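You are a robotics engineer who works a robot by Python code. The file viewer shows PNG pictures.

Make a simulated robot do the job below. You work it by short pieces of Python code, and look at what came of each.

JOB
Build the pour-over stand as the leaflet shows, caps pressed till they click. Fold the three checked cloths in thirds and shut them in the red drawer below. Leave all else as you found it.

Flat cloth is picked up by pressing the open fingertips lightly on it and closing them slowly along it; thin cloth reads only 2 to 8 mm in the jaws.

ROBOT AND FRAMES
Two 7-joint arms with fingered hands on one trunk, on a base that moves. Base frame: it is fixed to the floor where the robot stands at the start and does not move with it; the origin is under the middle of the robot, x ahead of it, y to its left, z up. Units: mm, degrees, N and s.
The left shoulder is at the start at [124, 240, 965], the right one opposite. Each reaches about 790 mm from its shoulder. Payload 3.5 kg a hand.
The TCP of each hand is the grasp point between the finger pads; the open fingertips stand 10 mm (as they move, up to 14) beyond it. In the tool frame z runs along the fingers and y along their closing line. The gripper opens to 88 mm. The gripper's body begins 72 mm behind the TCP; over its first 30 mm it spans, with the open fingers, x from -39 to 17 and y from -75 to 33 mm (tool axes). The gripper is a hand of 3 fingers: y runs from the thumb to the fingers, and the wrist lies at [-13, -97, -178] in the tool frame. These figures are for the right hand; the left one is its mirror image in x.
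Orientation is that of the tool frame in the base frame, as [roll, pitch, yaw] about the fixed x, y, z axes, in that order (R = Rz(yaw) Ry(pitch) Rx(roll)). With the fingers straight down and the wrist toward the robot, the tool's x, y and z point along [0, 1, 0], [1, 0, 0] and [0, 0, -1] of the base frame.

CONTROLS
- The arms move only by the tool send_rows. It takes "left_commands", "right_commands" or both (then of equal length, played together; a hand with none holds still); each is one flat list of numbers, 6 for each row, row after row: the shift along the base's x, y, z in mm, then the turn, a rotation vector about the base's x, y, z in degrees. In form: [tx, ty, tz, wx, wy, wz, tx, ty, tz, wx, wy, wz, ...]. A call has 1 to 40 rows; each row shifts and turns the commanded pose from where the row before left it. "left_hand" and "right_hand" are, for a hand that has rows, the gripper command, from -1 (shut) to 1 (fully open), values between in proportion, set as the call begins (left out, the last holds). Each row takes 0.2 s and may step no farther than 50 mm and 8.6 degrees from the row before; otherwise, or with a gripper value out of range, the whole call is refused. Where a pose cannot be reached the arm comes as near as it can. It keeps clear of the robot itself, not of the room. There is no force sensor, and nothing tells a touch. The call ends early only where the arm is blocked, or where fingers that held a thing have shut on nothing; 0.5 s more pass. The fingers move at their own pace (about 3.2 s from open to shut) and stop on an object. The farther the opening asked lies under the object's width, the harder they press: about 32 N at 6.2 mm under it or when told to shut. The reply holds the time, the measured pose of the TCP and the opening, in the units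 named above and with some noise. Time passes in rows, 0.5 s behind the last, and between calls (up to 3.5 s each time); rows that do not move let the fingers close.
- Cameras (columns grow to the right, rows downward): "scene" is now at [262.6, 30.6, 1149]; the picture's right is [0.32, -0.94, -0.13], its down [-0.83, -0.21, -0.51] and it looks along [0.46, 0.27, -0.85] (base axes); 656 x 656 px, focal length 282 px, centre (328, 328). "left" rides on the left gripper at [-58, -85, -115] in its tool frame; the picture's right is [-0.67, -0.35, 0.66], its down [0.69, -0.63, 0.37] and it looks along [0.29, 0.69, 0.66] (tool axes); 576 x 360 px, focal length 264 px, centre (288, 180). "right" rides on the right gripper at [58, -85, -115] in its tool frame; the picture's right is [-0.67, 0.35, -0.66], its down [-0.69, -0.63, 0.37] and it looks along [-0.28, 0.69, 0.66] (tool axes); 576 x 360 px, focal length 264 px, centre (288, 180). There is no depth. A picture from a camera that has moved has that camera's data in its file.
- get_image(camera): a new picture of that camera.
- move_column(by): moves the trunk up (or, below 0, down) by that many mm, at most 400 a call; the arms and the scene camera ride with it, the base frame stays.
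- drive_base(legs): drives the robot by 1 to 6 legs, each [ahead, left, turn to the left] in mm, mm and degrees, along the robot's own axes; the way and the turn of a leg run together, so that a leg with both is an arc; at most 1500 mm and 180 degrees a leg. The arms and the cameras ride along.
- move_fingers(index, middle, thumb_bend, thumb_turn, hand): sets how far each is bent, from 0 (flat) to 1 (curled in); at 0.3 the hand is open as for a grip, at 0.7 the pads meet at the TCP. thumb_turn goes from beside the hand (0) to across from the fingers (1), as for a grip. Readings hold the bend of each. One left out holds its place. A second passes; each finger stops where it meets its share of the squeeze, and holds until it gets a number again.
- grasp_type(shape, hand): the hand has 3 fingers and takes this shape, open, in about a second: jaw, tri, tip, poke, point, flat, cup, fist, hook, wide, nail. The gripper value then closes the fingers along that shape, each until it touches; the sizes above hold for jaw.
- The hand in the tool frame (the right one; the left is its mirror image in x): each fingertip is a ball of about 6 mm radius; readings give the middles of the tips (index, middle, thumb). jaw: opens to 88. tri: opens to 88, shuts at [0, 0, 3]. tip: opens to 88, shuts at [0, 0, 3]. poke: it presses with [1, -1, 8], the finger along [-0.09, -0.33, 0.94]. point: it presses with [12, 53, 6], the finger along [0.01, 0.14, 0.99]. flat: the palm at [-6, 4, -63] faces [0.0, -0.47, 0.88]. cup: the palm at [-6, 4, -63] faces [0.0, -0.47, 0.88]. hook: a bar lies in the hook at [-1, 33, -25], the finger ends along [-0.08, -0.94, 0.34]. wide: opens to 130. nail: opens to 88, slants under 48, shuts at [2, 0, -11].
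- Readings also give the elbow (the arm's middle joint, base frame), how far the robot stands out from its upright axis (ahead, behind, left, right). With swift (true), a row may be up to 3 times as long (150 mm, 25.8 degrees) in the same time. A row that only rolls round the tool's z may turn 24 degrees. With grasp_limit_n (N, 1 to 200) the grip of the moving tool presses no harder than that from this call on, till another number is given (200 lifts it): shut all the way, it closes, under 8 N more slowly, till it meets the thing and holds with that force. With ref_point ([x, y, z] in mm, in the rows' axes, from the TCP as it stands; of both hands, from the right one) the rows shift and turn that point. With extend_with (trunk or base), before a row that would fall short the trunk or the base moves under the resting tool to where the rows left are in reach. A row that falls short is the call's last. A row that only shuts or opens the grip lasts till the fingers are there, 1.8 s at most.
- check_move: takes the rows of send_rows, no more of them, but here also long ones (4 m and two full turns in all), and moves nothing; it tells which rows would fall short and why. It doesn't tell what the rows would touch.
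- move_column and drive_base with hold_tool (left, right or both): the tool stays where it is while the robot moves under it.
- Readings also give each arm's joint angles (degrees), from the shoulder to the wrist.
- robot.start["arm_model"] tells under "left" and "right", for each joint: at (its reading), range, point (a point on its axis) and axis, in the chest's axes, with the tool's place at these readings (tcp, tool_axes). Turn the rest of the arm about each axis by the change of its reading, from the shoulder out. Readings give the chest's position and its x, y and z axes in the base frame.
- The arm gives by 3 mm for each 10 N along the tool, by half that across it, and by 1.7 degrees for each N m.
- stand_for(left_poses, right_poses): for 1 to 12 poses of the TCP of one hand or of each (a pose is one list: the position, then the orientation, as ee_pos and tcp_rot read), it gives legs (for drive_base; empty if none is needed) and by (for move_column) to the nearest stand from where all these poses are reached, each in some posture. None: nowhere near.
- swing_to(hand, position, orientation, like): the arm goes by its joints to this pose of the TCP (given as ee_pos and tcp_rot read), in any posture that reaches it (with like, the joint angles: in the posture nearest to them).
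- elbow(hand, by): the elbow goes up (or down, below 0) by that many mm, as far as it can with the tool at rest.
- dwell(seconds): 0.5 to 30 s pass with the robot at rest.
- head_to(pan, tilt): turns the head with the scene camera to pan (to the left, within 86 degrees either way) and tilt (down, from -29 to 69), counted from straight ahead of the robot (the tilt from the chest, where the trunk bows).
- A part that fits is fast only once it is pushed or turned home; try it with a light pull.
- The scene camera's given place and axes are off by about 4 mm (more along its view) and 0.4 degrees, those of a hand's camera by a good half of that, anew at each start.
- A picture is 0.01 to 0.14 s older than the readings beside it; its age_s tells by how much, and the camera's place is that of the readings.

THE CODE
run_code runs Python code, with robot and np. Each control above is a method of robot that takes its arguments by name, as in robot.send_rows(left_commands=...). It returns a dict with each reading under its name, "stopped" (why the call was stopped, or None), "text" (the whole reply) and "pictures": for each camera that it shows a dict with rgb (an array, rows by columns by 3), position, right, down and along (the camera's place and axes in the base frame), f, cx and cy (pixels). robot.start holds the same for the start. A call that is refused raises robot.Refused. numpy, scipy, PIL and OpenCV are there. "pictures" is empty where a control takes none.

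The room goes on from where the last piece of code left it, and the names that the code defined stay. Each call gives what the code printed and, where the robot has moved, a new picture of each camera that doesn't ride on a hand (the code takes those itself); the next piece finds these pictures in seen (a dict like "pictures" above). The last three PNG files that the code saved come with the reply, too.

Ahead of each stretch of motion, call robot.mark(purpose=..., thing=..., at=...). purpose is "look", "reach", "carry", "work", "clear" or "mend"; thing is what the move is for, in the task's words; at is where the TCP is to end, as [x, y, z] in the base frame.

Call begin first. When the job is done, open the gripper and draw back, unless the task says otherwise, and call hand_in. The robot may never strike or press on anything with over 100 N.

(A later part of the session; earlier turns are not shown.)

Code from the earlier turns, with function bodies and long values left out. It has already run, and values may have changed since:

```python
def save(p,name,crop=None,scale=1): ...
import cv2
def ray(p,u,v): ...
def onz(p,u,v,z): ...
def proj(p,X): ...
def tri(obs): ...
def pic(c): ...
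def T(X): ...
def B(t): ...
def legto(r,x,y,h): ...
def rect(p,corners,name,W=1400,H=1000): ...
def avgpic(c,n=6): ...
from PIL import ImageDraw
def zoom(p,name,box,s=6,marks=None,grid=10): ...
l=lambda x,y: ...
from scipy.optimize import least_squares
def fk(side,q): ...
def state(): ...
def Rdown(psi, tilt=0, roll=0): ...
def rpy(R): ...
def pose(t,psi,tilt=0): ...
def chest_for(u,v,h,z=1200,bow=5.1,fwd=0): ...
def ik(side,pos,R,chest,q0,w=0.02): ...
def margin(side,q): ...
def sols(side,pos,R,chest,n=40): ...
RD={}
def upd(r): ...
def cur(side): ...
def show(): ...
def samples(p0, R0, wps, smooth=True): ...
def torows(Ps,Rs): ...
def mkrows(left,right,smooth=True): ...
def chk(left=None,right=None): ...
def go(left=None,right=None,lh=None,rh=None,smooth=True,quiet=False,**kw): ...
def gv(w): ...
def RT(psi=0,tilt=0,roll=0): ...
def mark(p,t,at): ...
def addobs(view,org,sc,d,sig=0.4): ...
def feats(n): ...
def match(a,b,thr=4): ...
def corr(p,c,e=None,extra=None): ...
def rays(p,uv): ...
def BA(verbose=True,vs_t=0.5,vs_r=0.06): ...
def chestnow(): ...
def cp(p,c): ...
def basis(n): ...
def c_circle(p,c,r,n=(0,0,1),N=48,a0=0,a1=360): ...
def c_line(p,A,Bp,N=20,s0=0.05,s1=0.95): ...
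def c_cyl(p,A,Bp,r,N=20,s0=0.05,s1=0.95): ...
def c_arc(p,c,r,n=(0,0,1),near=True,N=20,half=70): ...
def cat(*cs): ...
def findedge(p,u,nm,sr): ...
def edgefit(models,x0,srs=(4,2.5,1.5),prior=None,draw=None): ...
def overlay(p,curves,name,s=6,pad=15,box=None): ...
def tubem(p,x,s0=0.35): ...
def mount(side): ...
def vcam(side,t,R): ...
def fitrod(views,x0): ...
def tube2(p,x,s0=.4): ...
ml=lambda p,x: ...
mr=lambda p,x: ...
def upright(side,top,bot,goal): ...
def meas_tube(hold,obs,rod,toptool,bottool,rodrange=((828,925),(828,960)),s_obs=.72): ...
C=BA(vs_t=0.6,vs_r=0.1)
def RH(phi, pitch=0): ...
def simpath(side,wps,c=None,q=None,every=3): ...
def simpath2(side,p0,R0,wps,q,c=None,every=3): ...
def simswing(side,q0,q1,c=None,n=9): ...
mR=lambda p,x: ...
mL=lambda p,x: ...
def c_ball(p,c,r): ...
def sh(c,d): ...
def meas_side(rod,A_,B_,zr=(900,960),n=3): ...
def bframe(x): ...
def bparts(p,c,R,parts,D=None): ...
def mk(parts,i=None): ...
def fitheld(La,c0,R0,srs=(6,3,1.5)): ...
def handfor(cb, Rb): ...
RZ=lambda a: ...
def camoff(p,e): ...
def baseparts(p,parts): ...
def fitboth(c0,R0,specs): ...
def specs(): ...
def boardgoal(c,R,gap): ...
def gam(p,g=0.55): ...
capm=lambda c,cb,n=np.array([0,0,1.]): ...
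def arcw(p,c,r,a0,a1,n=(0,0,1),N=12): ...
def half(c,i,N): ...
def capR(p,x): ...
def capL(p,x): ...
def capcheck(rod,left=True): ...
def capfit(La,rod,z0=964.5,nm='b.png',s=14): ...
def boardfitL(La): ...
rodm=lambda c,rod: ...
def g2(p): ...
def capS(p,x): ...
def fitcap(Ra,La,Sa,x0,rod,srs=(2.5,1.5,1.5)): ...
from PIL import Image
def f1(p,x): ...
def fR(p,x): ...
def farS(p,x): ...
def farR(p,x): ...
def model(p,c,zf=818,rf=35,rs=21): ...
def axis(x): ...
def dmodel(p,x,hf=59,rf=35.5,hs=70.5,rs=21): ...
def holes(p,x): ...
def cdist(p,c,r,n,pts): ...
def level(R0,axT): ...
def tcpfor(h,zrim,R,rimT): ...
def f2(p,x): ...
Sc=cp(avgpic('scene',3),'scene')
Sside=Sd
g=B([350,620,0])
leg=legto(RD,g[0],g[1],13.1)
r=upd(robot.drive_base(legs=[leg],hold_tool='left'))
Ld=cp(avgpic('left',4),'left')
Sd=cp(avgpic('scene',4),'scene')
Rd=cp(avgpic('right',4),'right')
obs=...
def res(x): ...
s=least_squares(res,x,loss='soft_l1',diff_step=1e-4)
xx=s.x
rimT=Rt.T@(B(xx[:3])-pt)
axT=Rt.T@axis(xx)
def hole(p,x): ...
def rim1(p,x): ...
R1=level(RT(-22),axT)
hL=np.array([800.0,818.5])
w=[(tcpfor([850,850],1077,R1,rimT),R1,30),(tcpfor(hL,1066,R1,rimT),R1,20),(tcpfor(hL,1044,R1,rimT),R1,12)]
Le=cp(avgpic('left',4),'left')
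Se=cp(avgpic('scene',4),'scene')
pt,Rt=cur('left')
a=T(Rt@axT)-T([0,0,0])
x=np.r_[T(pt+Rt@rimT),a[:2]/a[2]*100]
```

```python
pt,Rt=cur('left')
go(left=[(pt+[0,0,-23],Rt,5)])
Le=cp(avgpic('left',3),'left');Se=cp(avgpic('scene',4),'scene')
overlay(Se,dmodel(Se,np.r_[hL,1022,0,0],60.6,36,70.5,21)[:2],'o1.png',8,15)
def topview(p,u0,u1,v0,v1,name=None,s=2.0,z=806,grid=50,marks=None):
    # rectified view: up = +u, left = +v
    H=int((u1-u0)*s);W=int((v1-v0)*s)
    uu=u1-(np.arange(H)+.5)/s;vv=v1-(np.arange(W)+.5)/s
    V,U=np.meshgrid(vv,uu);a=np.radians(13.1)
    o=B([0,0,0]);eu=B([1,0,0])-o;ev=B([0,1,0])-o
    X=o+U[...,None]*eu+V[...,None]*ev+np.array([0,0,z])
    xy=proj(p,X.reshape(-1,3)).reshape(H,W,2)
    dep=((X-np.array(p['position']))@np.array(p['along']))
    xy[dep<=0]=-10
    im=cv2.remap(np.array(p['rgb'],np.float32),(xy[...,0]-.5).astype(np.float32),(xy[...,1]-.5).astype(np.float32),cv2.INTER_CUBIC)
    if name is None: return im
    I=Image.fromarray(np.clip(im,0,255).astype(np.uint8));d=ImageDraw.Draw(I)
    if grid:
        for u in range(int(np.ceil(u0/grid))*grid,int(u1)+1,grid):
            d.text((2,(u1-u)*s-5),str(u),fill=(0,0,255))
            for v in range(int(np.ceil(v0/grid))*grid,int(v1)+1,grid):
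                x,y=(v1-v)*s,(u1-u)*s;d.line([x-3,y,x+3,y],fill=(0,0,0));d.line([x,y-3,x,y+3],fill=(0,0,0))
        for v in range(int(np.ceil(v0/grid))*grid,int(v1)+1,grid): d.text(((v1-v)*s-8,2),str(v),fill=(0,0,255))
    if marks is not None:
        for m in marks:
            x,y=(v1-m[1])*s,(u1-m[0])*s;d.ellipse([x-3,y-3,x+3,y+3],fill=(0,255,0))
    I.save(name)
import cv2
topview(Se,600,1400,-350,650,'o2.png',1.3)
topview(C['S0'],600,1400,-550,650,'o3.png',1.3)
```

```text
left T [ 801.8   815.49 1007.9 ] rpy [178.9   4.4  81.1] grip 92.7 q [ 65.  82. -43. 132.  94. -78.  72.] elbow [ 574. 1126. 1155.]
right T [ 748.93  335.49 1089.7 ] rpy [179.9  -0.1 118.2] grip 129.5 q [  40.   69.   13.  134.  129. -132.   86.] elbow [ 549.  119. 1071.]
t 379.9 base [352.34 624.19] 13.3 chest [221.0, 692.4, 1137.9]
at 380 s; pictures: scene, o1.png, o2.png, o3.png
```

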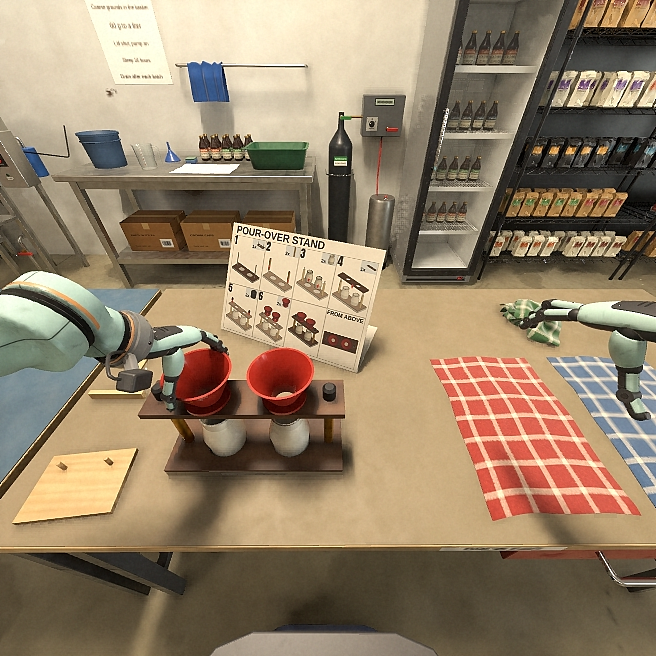

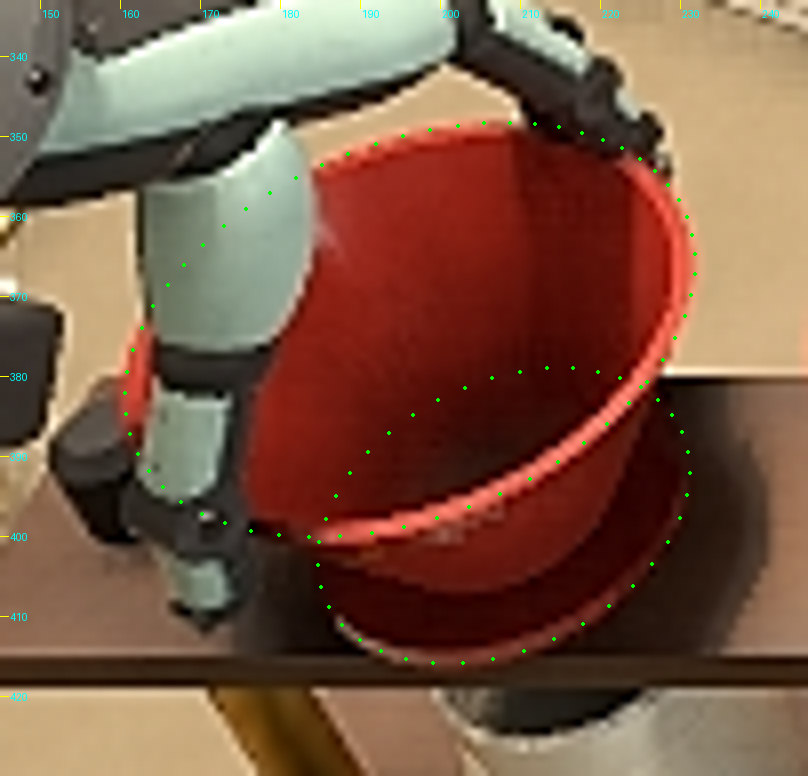

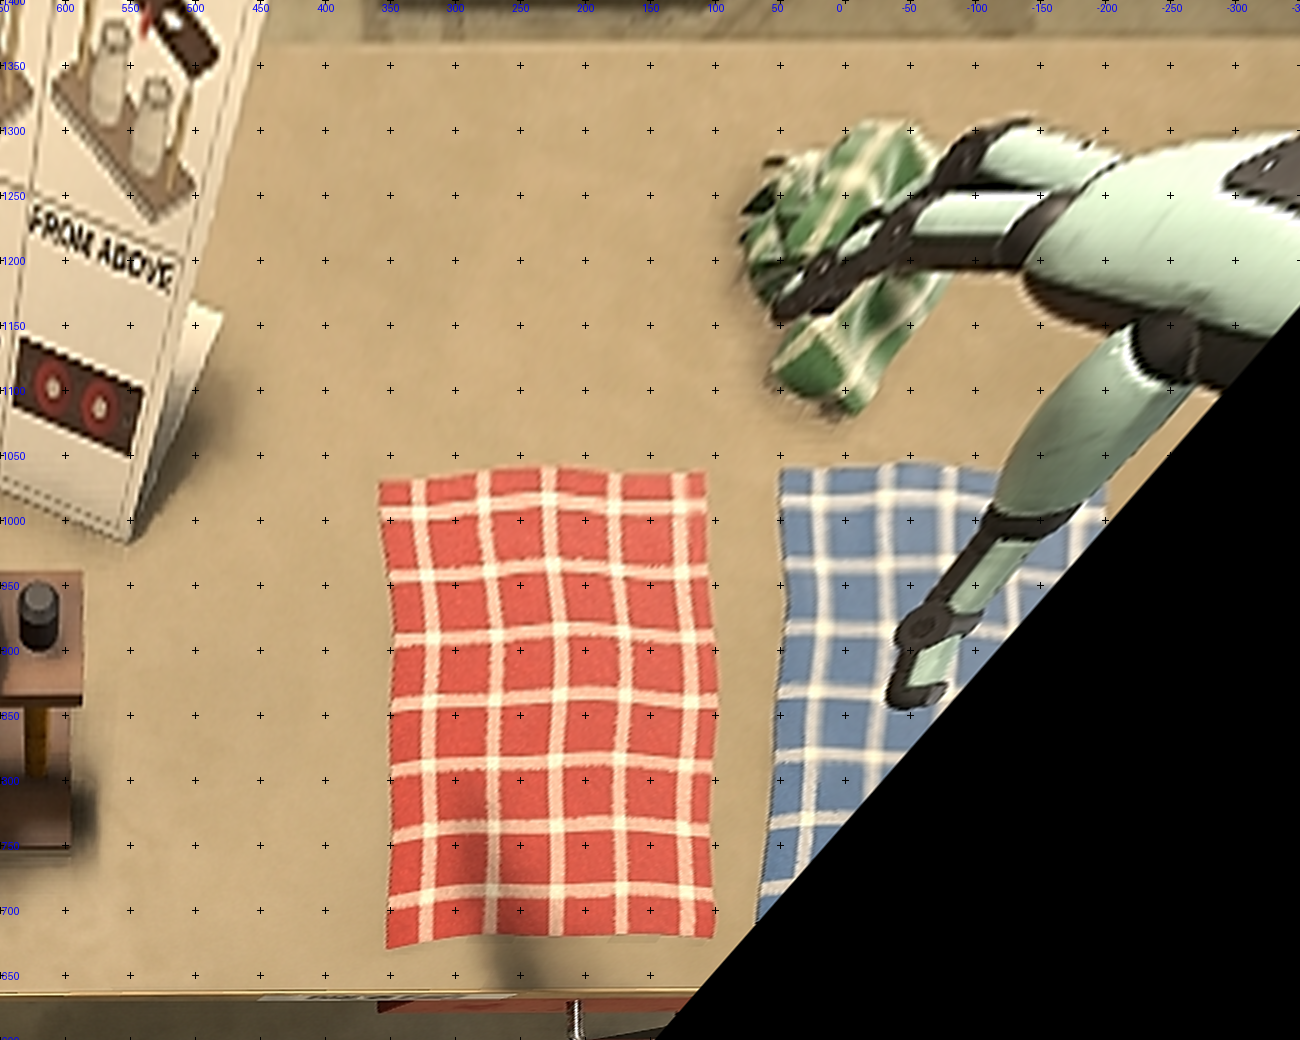

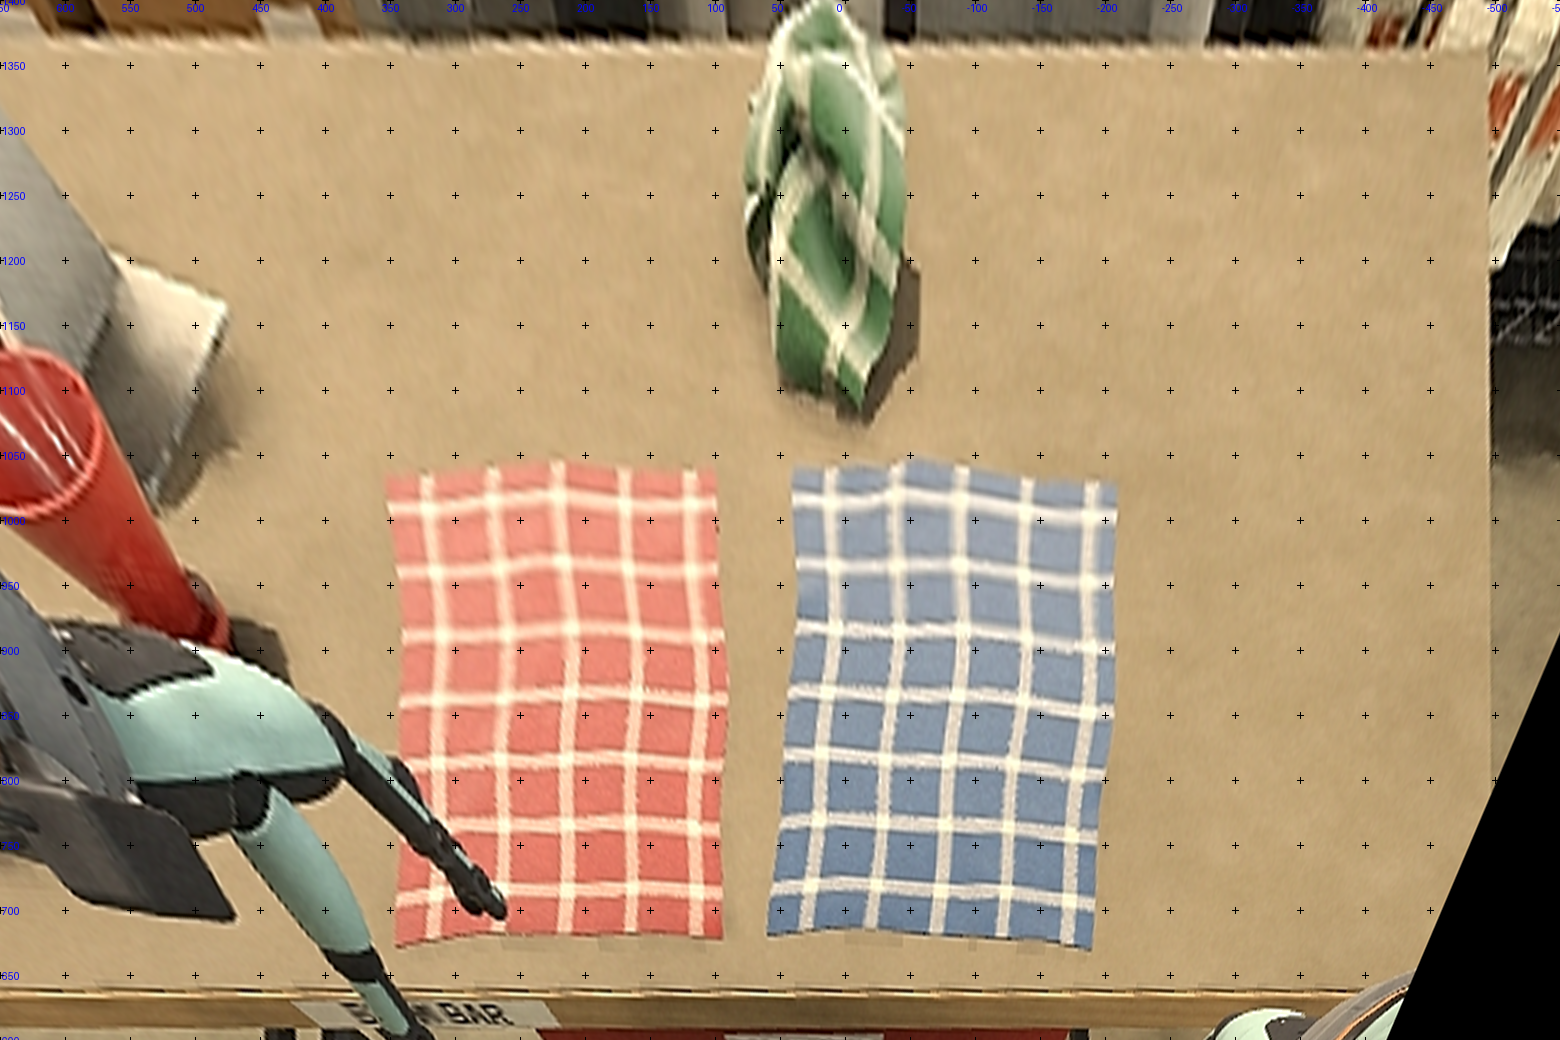

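```python
pt,Rt=cur('left')
mark('clear','far dripper',pt+[0,0,75])
go(left=[('wait',5)],lh=1,smooth=False,quiet=True);print(RD['left_grip_width'])
go(left=[(pt+[0,0,45],Rt,20),(B([785,800,1085]),RT(-15),22)])
Sf=cp(avgpic('scene',4),'scene')
print(edgefit([(Sf,rim1)],[800,818.5,1022],srs=(2.5,1.5),prior=lambda x:(x[0]-800.3)/1),edgefit([(Sf,rim1)],[801,694,1022],srs=(2.5,1.5),prior=lambda x:(x[0]-801.3)/1))
zoom(Sf,'o1.png',(125,320,360,490),6,grid=0)
for sd,v in(('left',326),('right',126)):
    q=np.array(RD[sd+'_joint angles']);c=chest_for(335,226,0,1138,8.8,17.7)
    p0,R0=cur(sd);p0=p0+B([-17,-398,0])-B([0,0,0]);print(sd)
    simpath2(sd,p0,R0,[(B([693,v,815]),RT(0),40),(B([810,v,915]),RT(0),40),(B([915,v,825]),RT(0,-20),40),(B([1023,v,815]),RT(0),40),(B([910,v,915]),RT(0,20),40),(B([810,v,825]),RT(0,40),40)],q,c,every=4)
```

```text
129.5
left T [ 784.73  799.96 1084.8 ] rpy [179.8  -0.3  87.9] grip 129.5 q [ 86.  80. -48. 133. 109. -98.  91.] elbow [ 600. 1104. 1206.]
right T [ 748.81  335.41 1089.7 ] rpy [179.9  -0.1 118.2] grip 129.5 q [  40.   69.   13.  134.  129. -132.   86.] elbow [ 549.  119. 1071.]
t 383.9 base [352.34 624.19] 13.3 chest [220.8, 692.2, 1137.9]
[ 799.31  817.89 1022.59] [ 801.52  694.01 1022.93]
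left
0 [ 768.  402. 1085.] [ 85.  79. -48. 132. 109. -97.  90.] 0.0 elb [ 581.  703. 1203.] wr [ 677.  439. 1262.]
4 [730. 364. 950.] [  60.   59.  -48.  143.   87. -120.  118.] 0.1 elb [ 615.  669. 1065.] wr [ 636.  389. 1128.]
8 [693. 326. 815.] [  44.   42.  -65.  136.   56. -125.  128.] 0.0 elb [581. 622. 950.] wr [596. 339. 993.]
12 [810. 326. 915.] [  60.   44.  -50.  122.   77. -121.  115.] 0.0 elb [ 643.  608. 1020.] wr [ 713.  339. 1093.]
16 [915. 326. 825.] [  66.   29.  -48.   73.   78. -101.   78.] 0.0 elb [ 672.  531. 1011.] wr [ 885.  339. 1025.]
20 [995. 326. 840.] [ 66.  29. -51.  72.  49. -77.  76.] 0.0 elb [ 671.  533. 1010.] wr [ 883.  339. 1009.]
24 [885. 326. 892.] [ 49.  38. -51. 115.  28. -97.  99.] 0.0 elb [612. 600. 965.] wr [ 722.  339. 1013.]
27 [810. 326. 825.] [ 36.  39. -66. 119.  -9. -95. 115.] 0.0 elb [547. 616. 918.] wr [621. 339. 899.]
right
0 [ 732.  -63. 1090.] [  40.   68.   12.  133.  128. -132.   85.] 0.0 elb [ 534. -277. 1068.] wr [ 641. -101. 1267.]
4 [715.  21. 968.] [  35.   38.   -7.  143.  116. -163.  115.] 14.9 elb [ 557. -179.  935.] wr [ 641.   -7. 1150.]
8 [697. 105. 846.] [   5.   -6.  -22.  139.   25. -126.   53.] 0.0 elb [394.  30. 833.] wr [ 601.   89. 1023.]
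12 [781. 126. 890.] [  25.  -15.  -11.  125.   26. -133.   53.] 0.0 elb [488.  79. 860.] wr [ 684.  113. 1068.]
16 [889. 126. 848.] [  47.   -9.    5.   87.   32. -127.   53.] 0.0 elb [591.  65. 912.] wr [ 841.  113. 1044.]
20 [1023.  126.  815.] [ 61.   3.  -5.  51.  22. -77.  43.] 0.0 elb [654.  25. 969.] wr [926. 113. 993.]
24 [910. 126. 915.] [ 35.  -1. -11. 109.  14. -95.  47.] 0.0 elb [551.  19. 874.] wr [ 758.  113. 1049.]
28 [810. 126. 825.] [  6.  11. -33. 118. -29. -58.  66.] 0.0 elb [399. -57. 833.] wr [621. 113. 899.]
at 384 s; pictures: scene, o1.png
```

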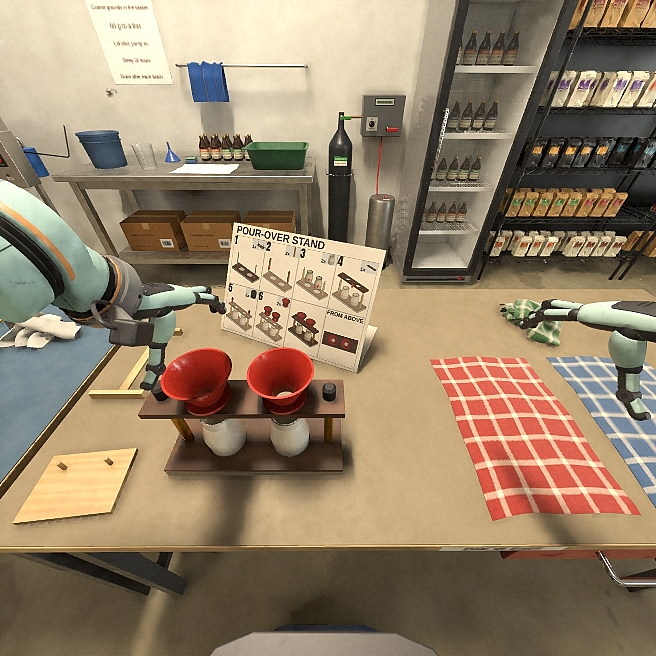

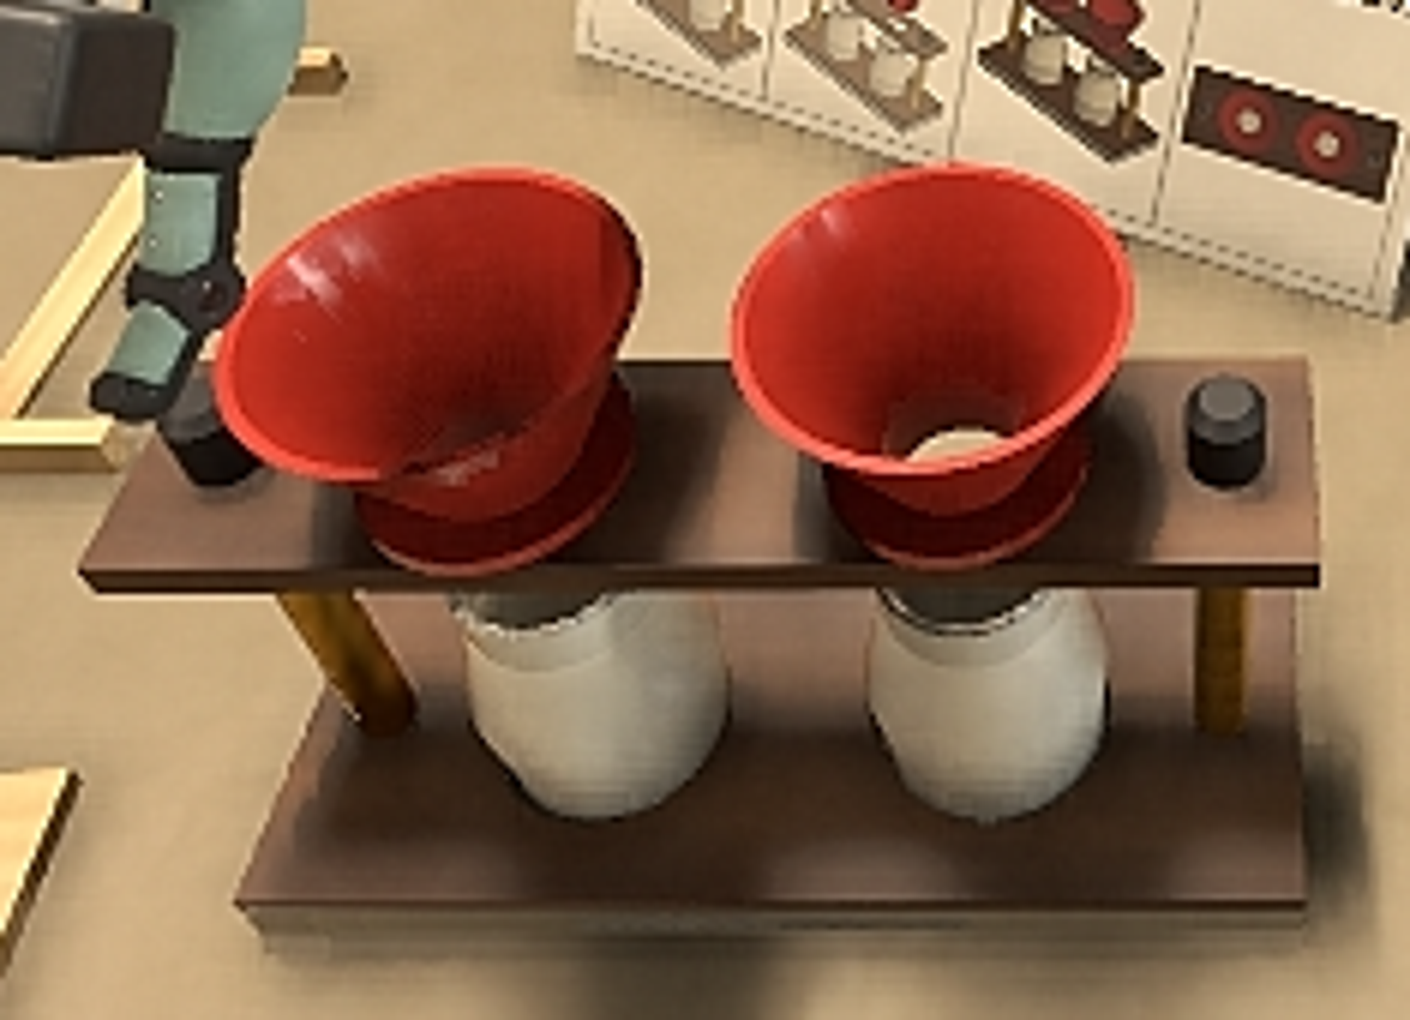

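```python
zoom(Sside,'o1.png',(400,230,656,480),5)
for uv in [(530,349),(650,404),(600,380)]: print(uv,T(onz(Sside,*uv,0)).round(0))
mark('reach','red checked cloth',B([693,226,815]))
g=B([325,226,0]);leg=legto(RD,g[0],g[1],13.1);print(leg)
r=upd(robot.drive_base(legs=[leg]));print(r['stopped']);show()
for h in('left','right'): r=upd(robot.grasp_type(shape='jaw',hand=h))
Sg=cp(avgpic('scene',4),'scene')
topview(Sg,600,1400,-350,650,'o2.png',1.3)
```

```text
(530, 349) [  563. -1163.     0.]
(650, 404) [  -54. -1179.     0.]
(600, 380) [  177. -1183.     0.]
[-28.03665819820253, -398.1369769637545, -0.20000000000000107]
None
left T [ 755.58  394.51 1085.1 ] rpy [179.7  -0.4  87. ] grip 129.5 q [ 86.  80. -48. 133. 109. -98.  91.] elbow [ 575.  702. 1206.]
right T [ 713.    -69.51 1089.4 ] rpy [179.9  -0.2 117.4] grip 129.5 q [  40.   69.   13.  134.  129. -132.   86.] elbow [ 510. -282. 1071.]
t 386.9 base [318.31 225.11] 12.4 chest [280.6, 295.8, 1137.9]
at 391 s; pictures: scene, o1.png, o2.png
```

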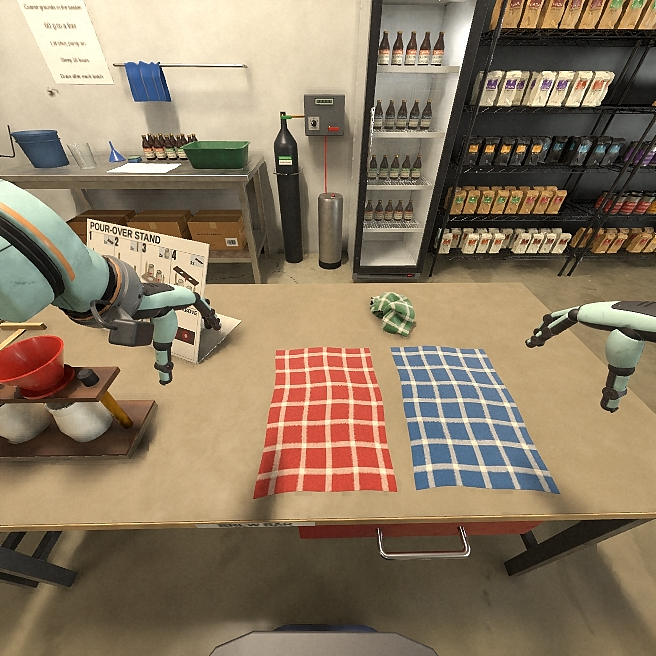

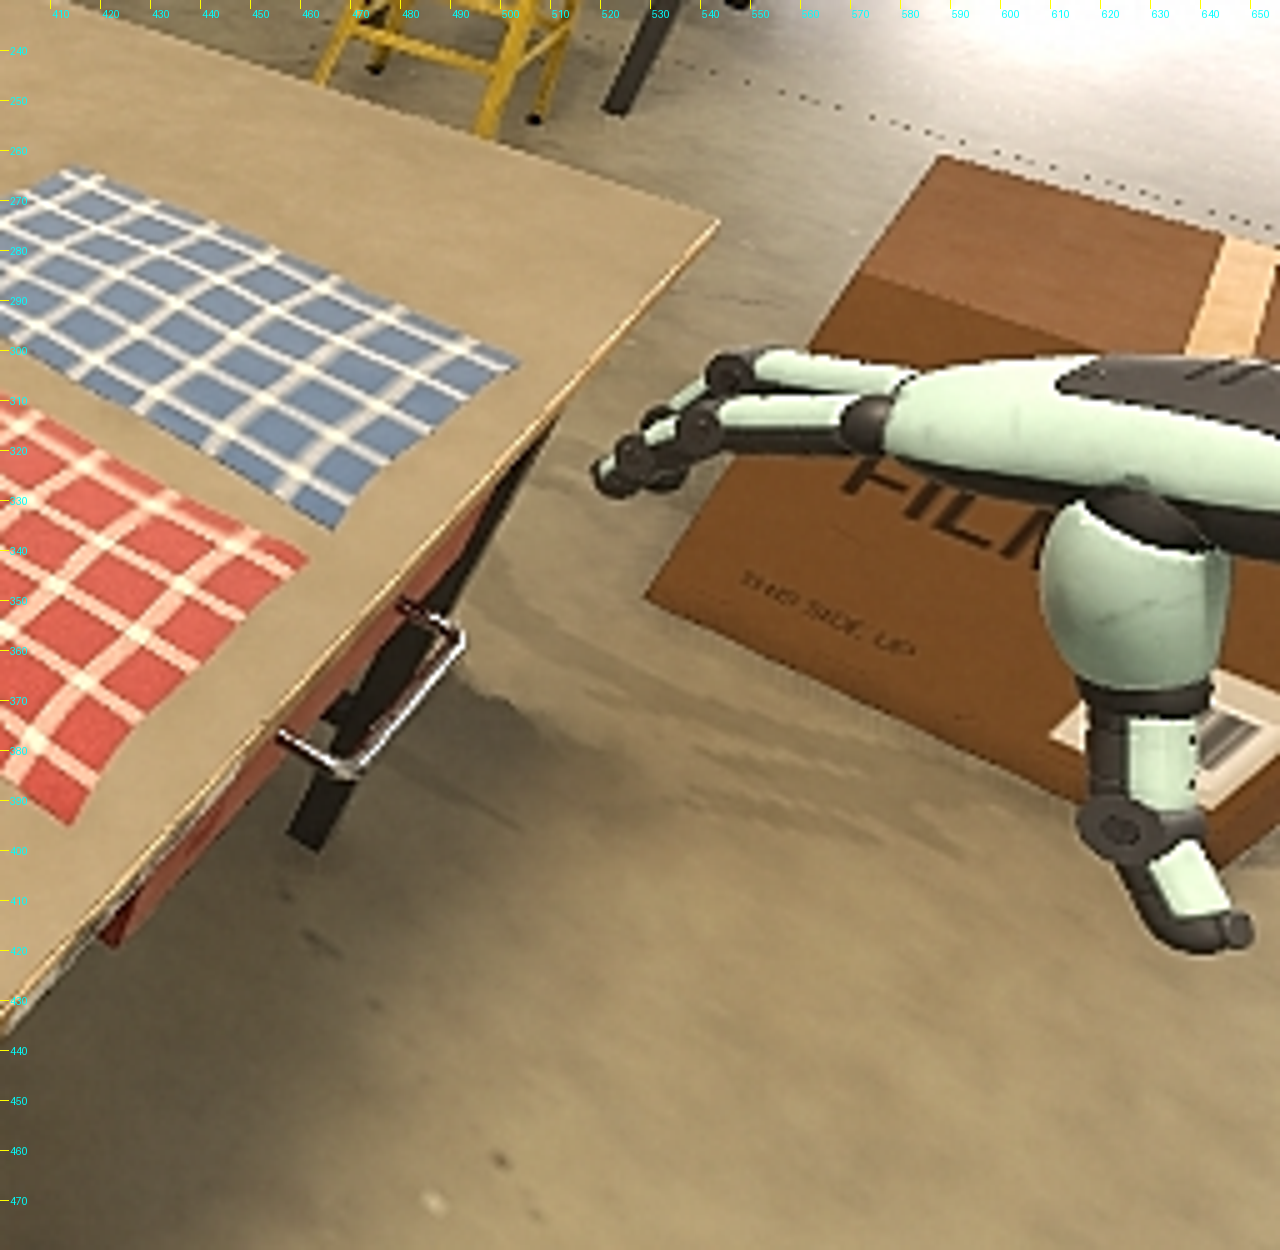

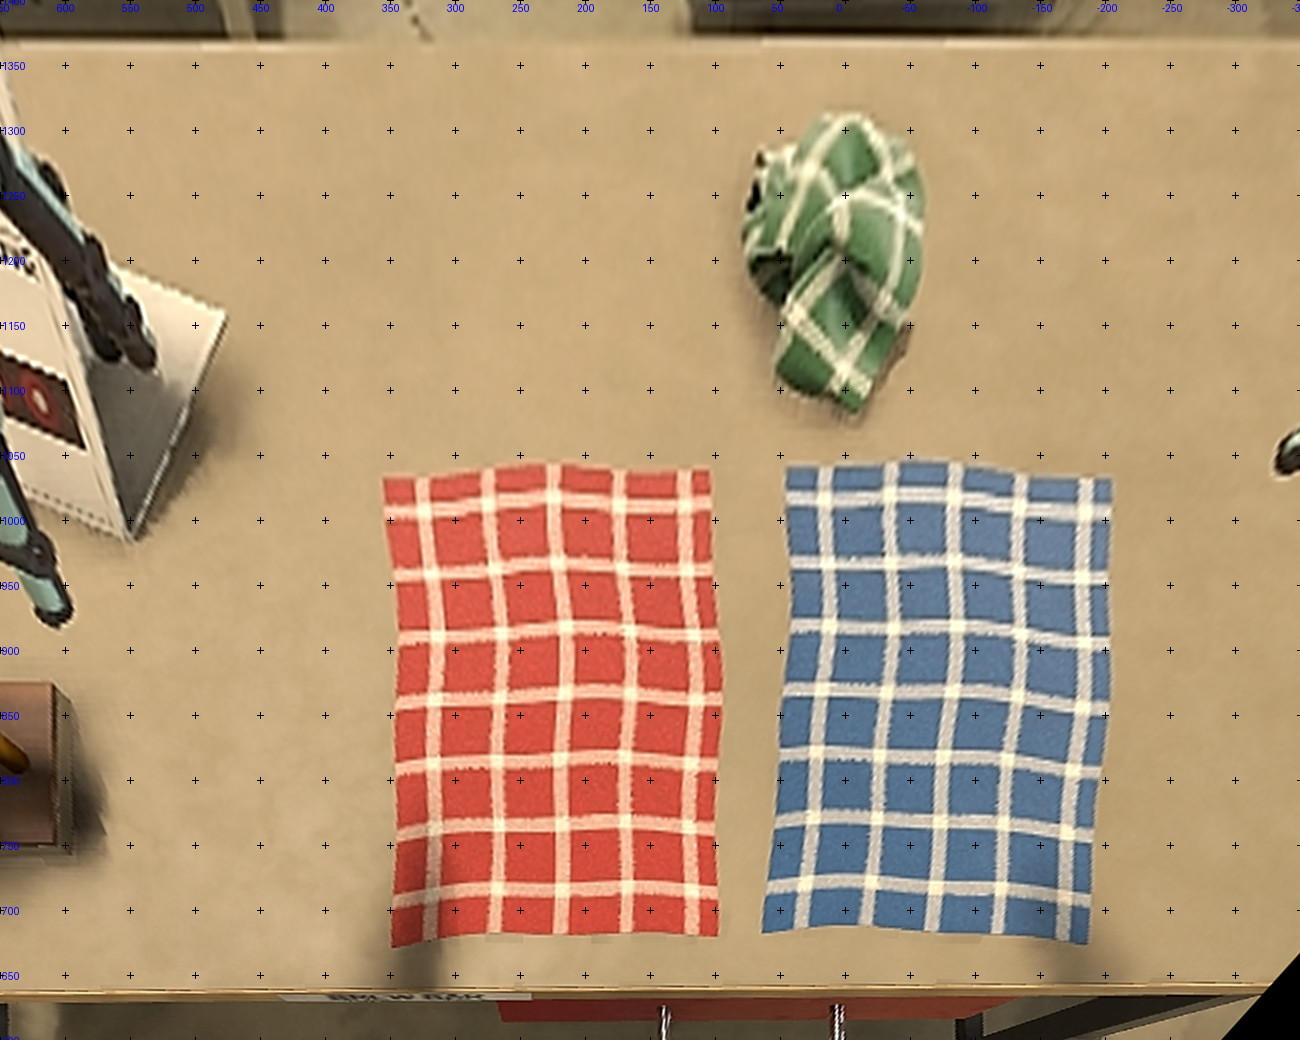

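```python
print(T(onz(Sg,515,575,0)))
wl=[(B([700,324,845]),RT(0),35)];wr=[(B([735,20,930]),RT(8),35),(B([704,123,845]),RT(0),30)]
chk(left=wl,right=wr);simpath('left',wl,every=4);simpath('right',wr,every=2)
```

```text
[ 679.53 -461.46    0.  ]
11 every row is in reach
left fingertips at the last pose, as now bent (base frame): [[658.0, 481.0, 843.0], [654.0, 495.0, 842.0], [558.0, 463.0, 843.0]]
right fingertips at the last pose, as now bent (base frame): [[706.0, 295.0, 843.0], [709.0, 282.0, 842.0], [609.0, 268.0, 844.0]]
0 [ 756.  396. 1085.] [ 85.  80. -48. 133. 109. -97.  90.] 0.0 elb [ 575.  700. 1203.] wr [ 665.  434. 1262.]
4 [728. 360. 965.] [  76.   67.  -62.  142.   86. -106.  118.] 0.0 elb [ 616.  672. 1139.] wr [ 633.  386. 1142.]
8 [700. 324. 845.] [  64.   50.  -77.  137.   66. -118.  140.] 0.0 elb [ 634.  622. 1040.] wr [ 603.  337. 1023.]
0 [ 713.  -68. 1090.] [  40.   69.   12.  133.  129. -132.   85.] 0.0 elb [ 513. -281. 1068.] wr [ 622. -105. 1267.]
2 [ 721.  -39. 1036.] [  38.   61.    4.  138.  116. -133.   90.] 0.0 elb [ 522. -262. 1026.] wr [ 628.  -72. 1214.]
4 [728.  -9. 983.] [  35.   51.   -5.  140.  102. -134.   92.] 0.0 elb [ 526. -233.  979.] wr [ 635.  -39. 1161.]
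6 [735.  20. 930.] [  31.   42.  -14.  139.   84. -133.   89.] 0.0 elb [ 517. -197.  932.] wr [ 641.   -6. 1108.]
8 [723.  61. 896.] [  30.   35.  -25.  139.   73. -136.   97.] 0.0 elb [ 515. -165.  906.] wr [ 627.   40. 1074.]
10 [710. 102. 862.] [  29.   29.  -36.  137.   61. -137.  103.] 0.0 elb [ 510. -132.  885.] wr [ 614.   87. 1040.]
11 [704. 123. 845.] [  29.   26.  -41.  135.   55. -137.  105.] 0.0 elb [ 507. -116.  877.] wr [ 607.  110. 1023.]
at 393 s; pictures: scene
```

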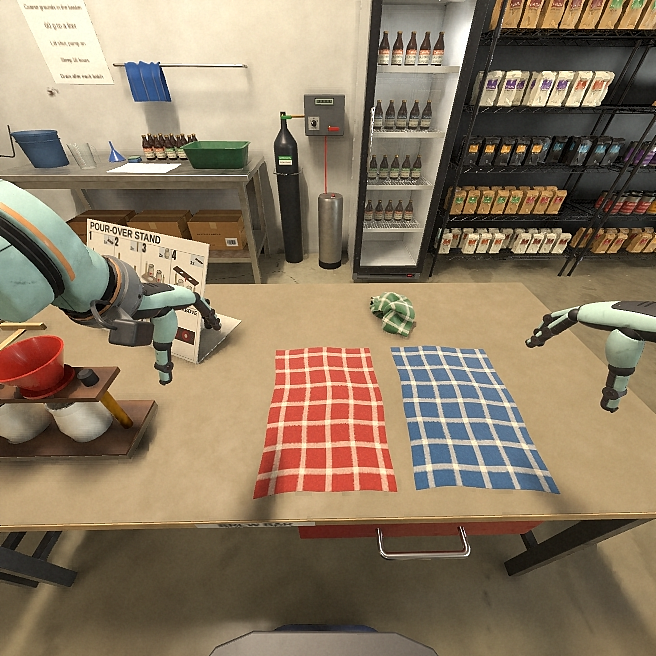

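```python
go(left=wl,right=wr,lh=gv(34),rh=gv(34),grasp_limit_n=30)
print(RD['left_fingertips'],RD['right_fingertips'],RD['left_bend'])
Lg=cp(avgpic('left',3),'left');Rg=cp(avgpic('right',3),'right')
zoom(Lg,'o1.png',(0,0,576,360),2,grid=50);zoom(Rg,'o2.png',(0,0,576,360),2,grid=50)
a=topview(Lg,620,860,60,400,s=3);b=topview(Rg,620,860,60,400,s=3)
topview(Lg,620,860,60,400,'a.png',s=3);topview(Rg,620,860,60,400,'b.png',s=3)
def stack(names,out,horiz=False):
    I=[Image.open(n) for n in names]
    W=Image.new('RGB',(sum(i.width for i in I),max(i.height for i in I)) if horiz else (max(i.width for i in I),sum(i.height for i in I)));k=0
    for i in I: W.paste(i,(k,0) if horiz else (0,k));k+=i.width if horiz else i.height
    W.save(out)
stack(['o1.png','o2.png'],'o1.png');stack(['a.png','b.png'],'o2.png')
```

```text
left T [699.78 325.05 844.9 ] rpy [179.8  -0.1 103. ] grip 35.2 q [  66.   50.  -79.  138.   67. -119.  142.] elbow [ 639.  621. 1045.]
right T [703.81 123.08 845.3 ] rpy [180.    0.2 103. ] grip 34.7 q [  28.   25.  -40.  136.   55. -138.  106.] elbow [ 504. -113.  875.]
t 398.5 base [318.35 225.31] 12.4 chest [280.5, 297.6, 1137.7]
[[-4.6, 22.4, 3.5], [10.0, 22.7, 3.4], [0.8, -24.7, 2.0]] [[4.7, 21.7, 3.1], [-9.3, 23.0, 3.5], [-0.2, -22.7, 3.0]] [0.55, 0.55, 0.53, 1.0]
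at 399 s; pictures: scene, b.png, o1.png, o2.png
```

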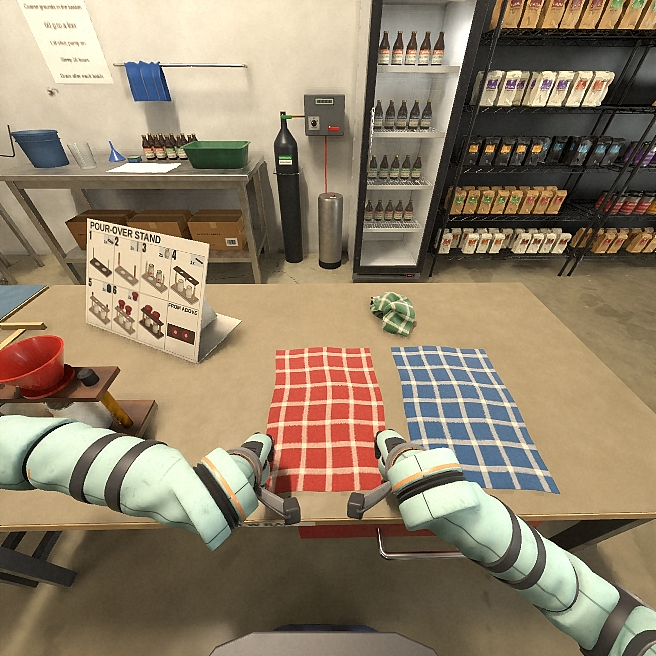

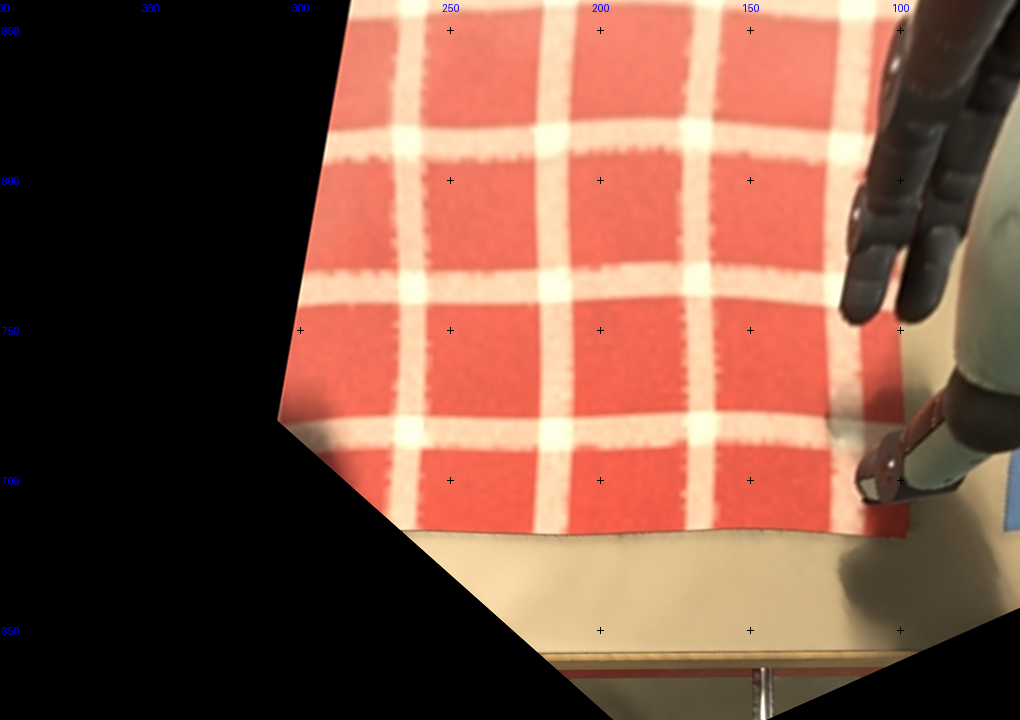

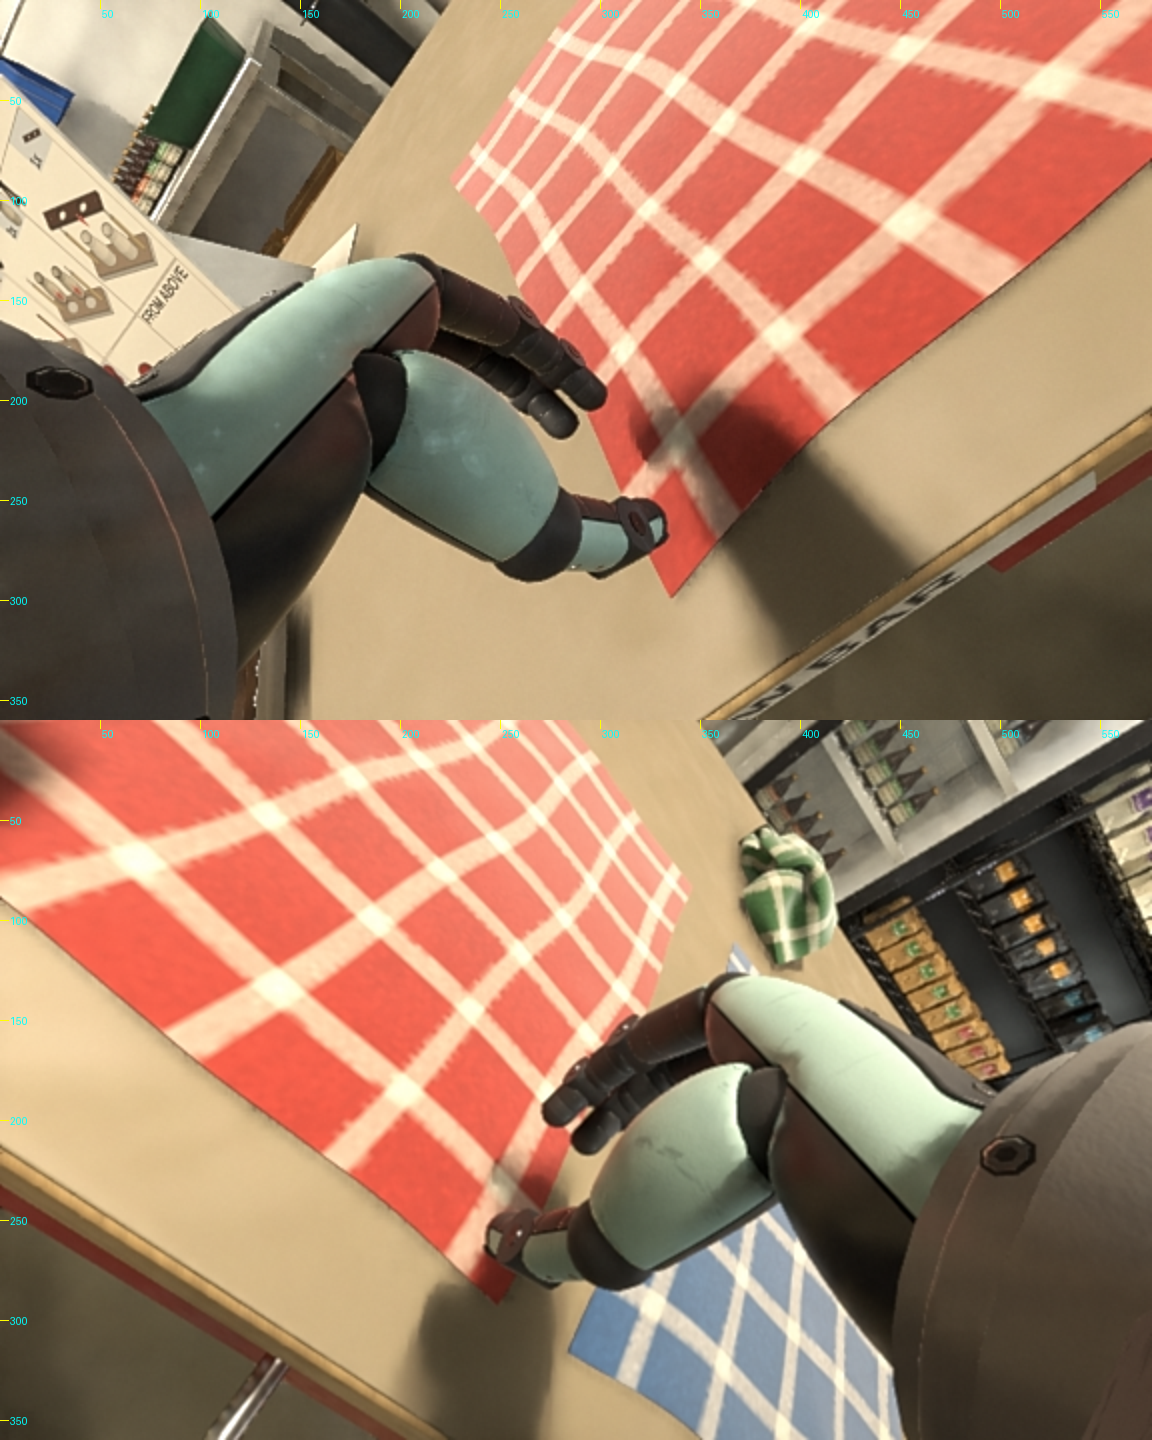

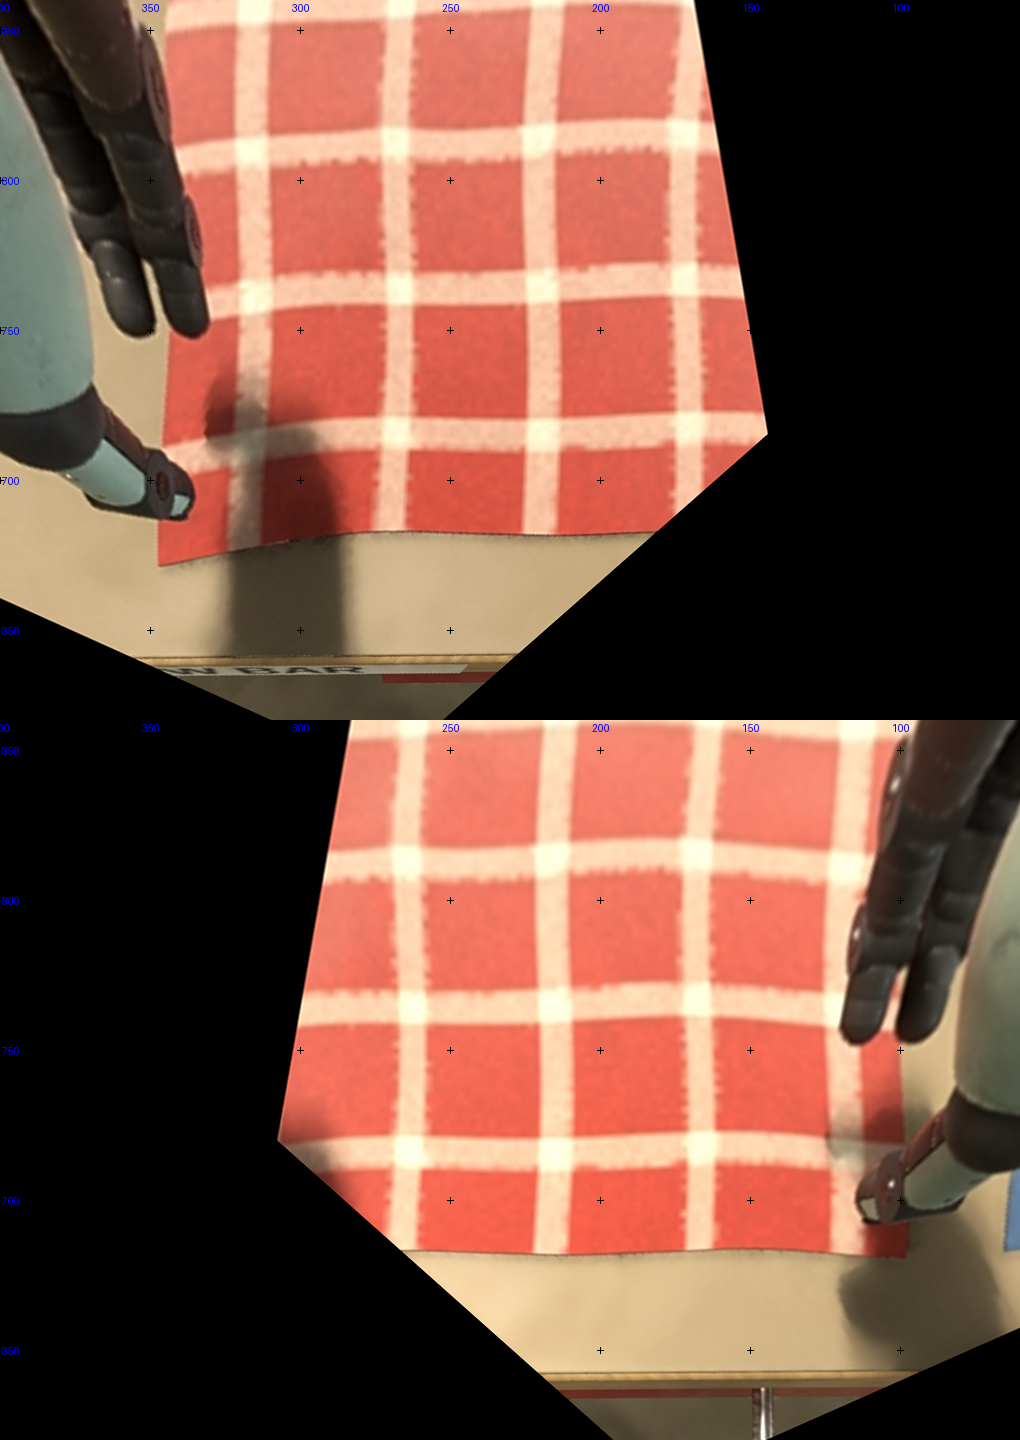

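```python
ZP=811.5
wl=[(B([698,324,824]),RT(0),14),(B([698,324,ZP]),RT(0),6)];wr=[(B([703.5,122,824]),RT(0),14),(B([703.5,122,ZP]),RT(0),6)]
go(left=wl,right=wr,lh=gv(28),rh=gv(28))
print(RD['left_fingertips'],RD['right_fingertips'])
go(left=[('wait',9)],right=[('wait',9)],lh=-1,rh=-1,grasp_limit_n=7,smooth=False)
print(RD['left_fingertips'],RD['right_fingertips'])
def hands(name='o1.png',box=(200,120,400,330),s=4):
    global Lg,Rg
    Lg=cp(pic('left'),'left');Rg=cp(pic('right'),'right')
    bl=(576-box[2],box[1],576-box[0],box[3])
    zoom(Lg,'/tmp/a.png',bl,s,grid=0);zoom(Rg,'/tmp/b.png',box,s,grid=0);stack(['/tmp/a.png','/tmp/b.png'],name,True)
hands(box=(150,120,350,330))
```

```text
left T [697.86 323.86 811.7 ] rpy [-179.7   -0.2  103. ] grip 27.6 q [  62.   48.  -81.  135.   59. -115.  139.] elbow [ 630.  620. 1024.]
right T [704.2  121.66 811.5 ] rpy [180.    0.2 103. ] grip 25.3 q [  27.   29.  -45.  132.   47. -126.  102.] elbow [ 498. -133.  880.]
t 400.2 base [318.35 225.31] 12.4 chest [280.4, 297.4, 1137.7]
[[-5.1, 21.2, 2.9], [9.1, 19.7, 3.4], [-0.2, -21.2, 1.9]] [[5.4, 19.5, 3.6], [-8.7, 19.8, 2.8], [0.4, -19.6, 3.3]]
left T [697.77 323.88 812.6 ] rpy [-179.7   -0.2  103. ] grip 0.0 q [  62.   48.  -81.  135.   59. -115.  139.] elbow [ 631.  620. 1025.]
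right T [704.06 121.49 811.6 ] rpy [180.    0.2 103. ] grip 0.0 q [  27.   29.  -45.  132.   47. -126.  102.] elbow [ 499. -134.  880.]
t 403.5 base [318.35 225.31] 12.4 chest [280.0, 297.3, 1137.7]
[[-4.6, 1.6, 4.2], [9.3, 1.3, 4.3], [0.1, -8.7, 2.6]] [[6.2, 3.1, 4.0], [-8.8, 1.1, 3.2], [-1.2, -2.3, 2.8]]
at 405 s; pictures: scene, a.png, b.png, o1.png
```

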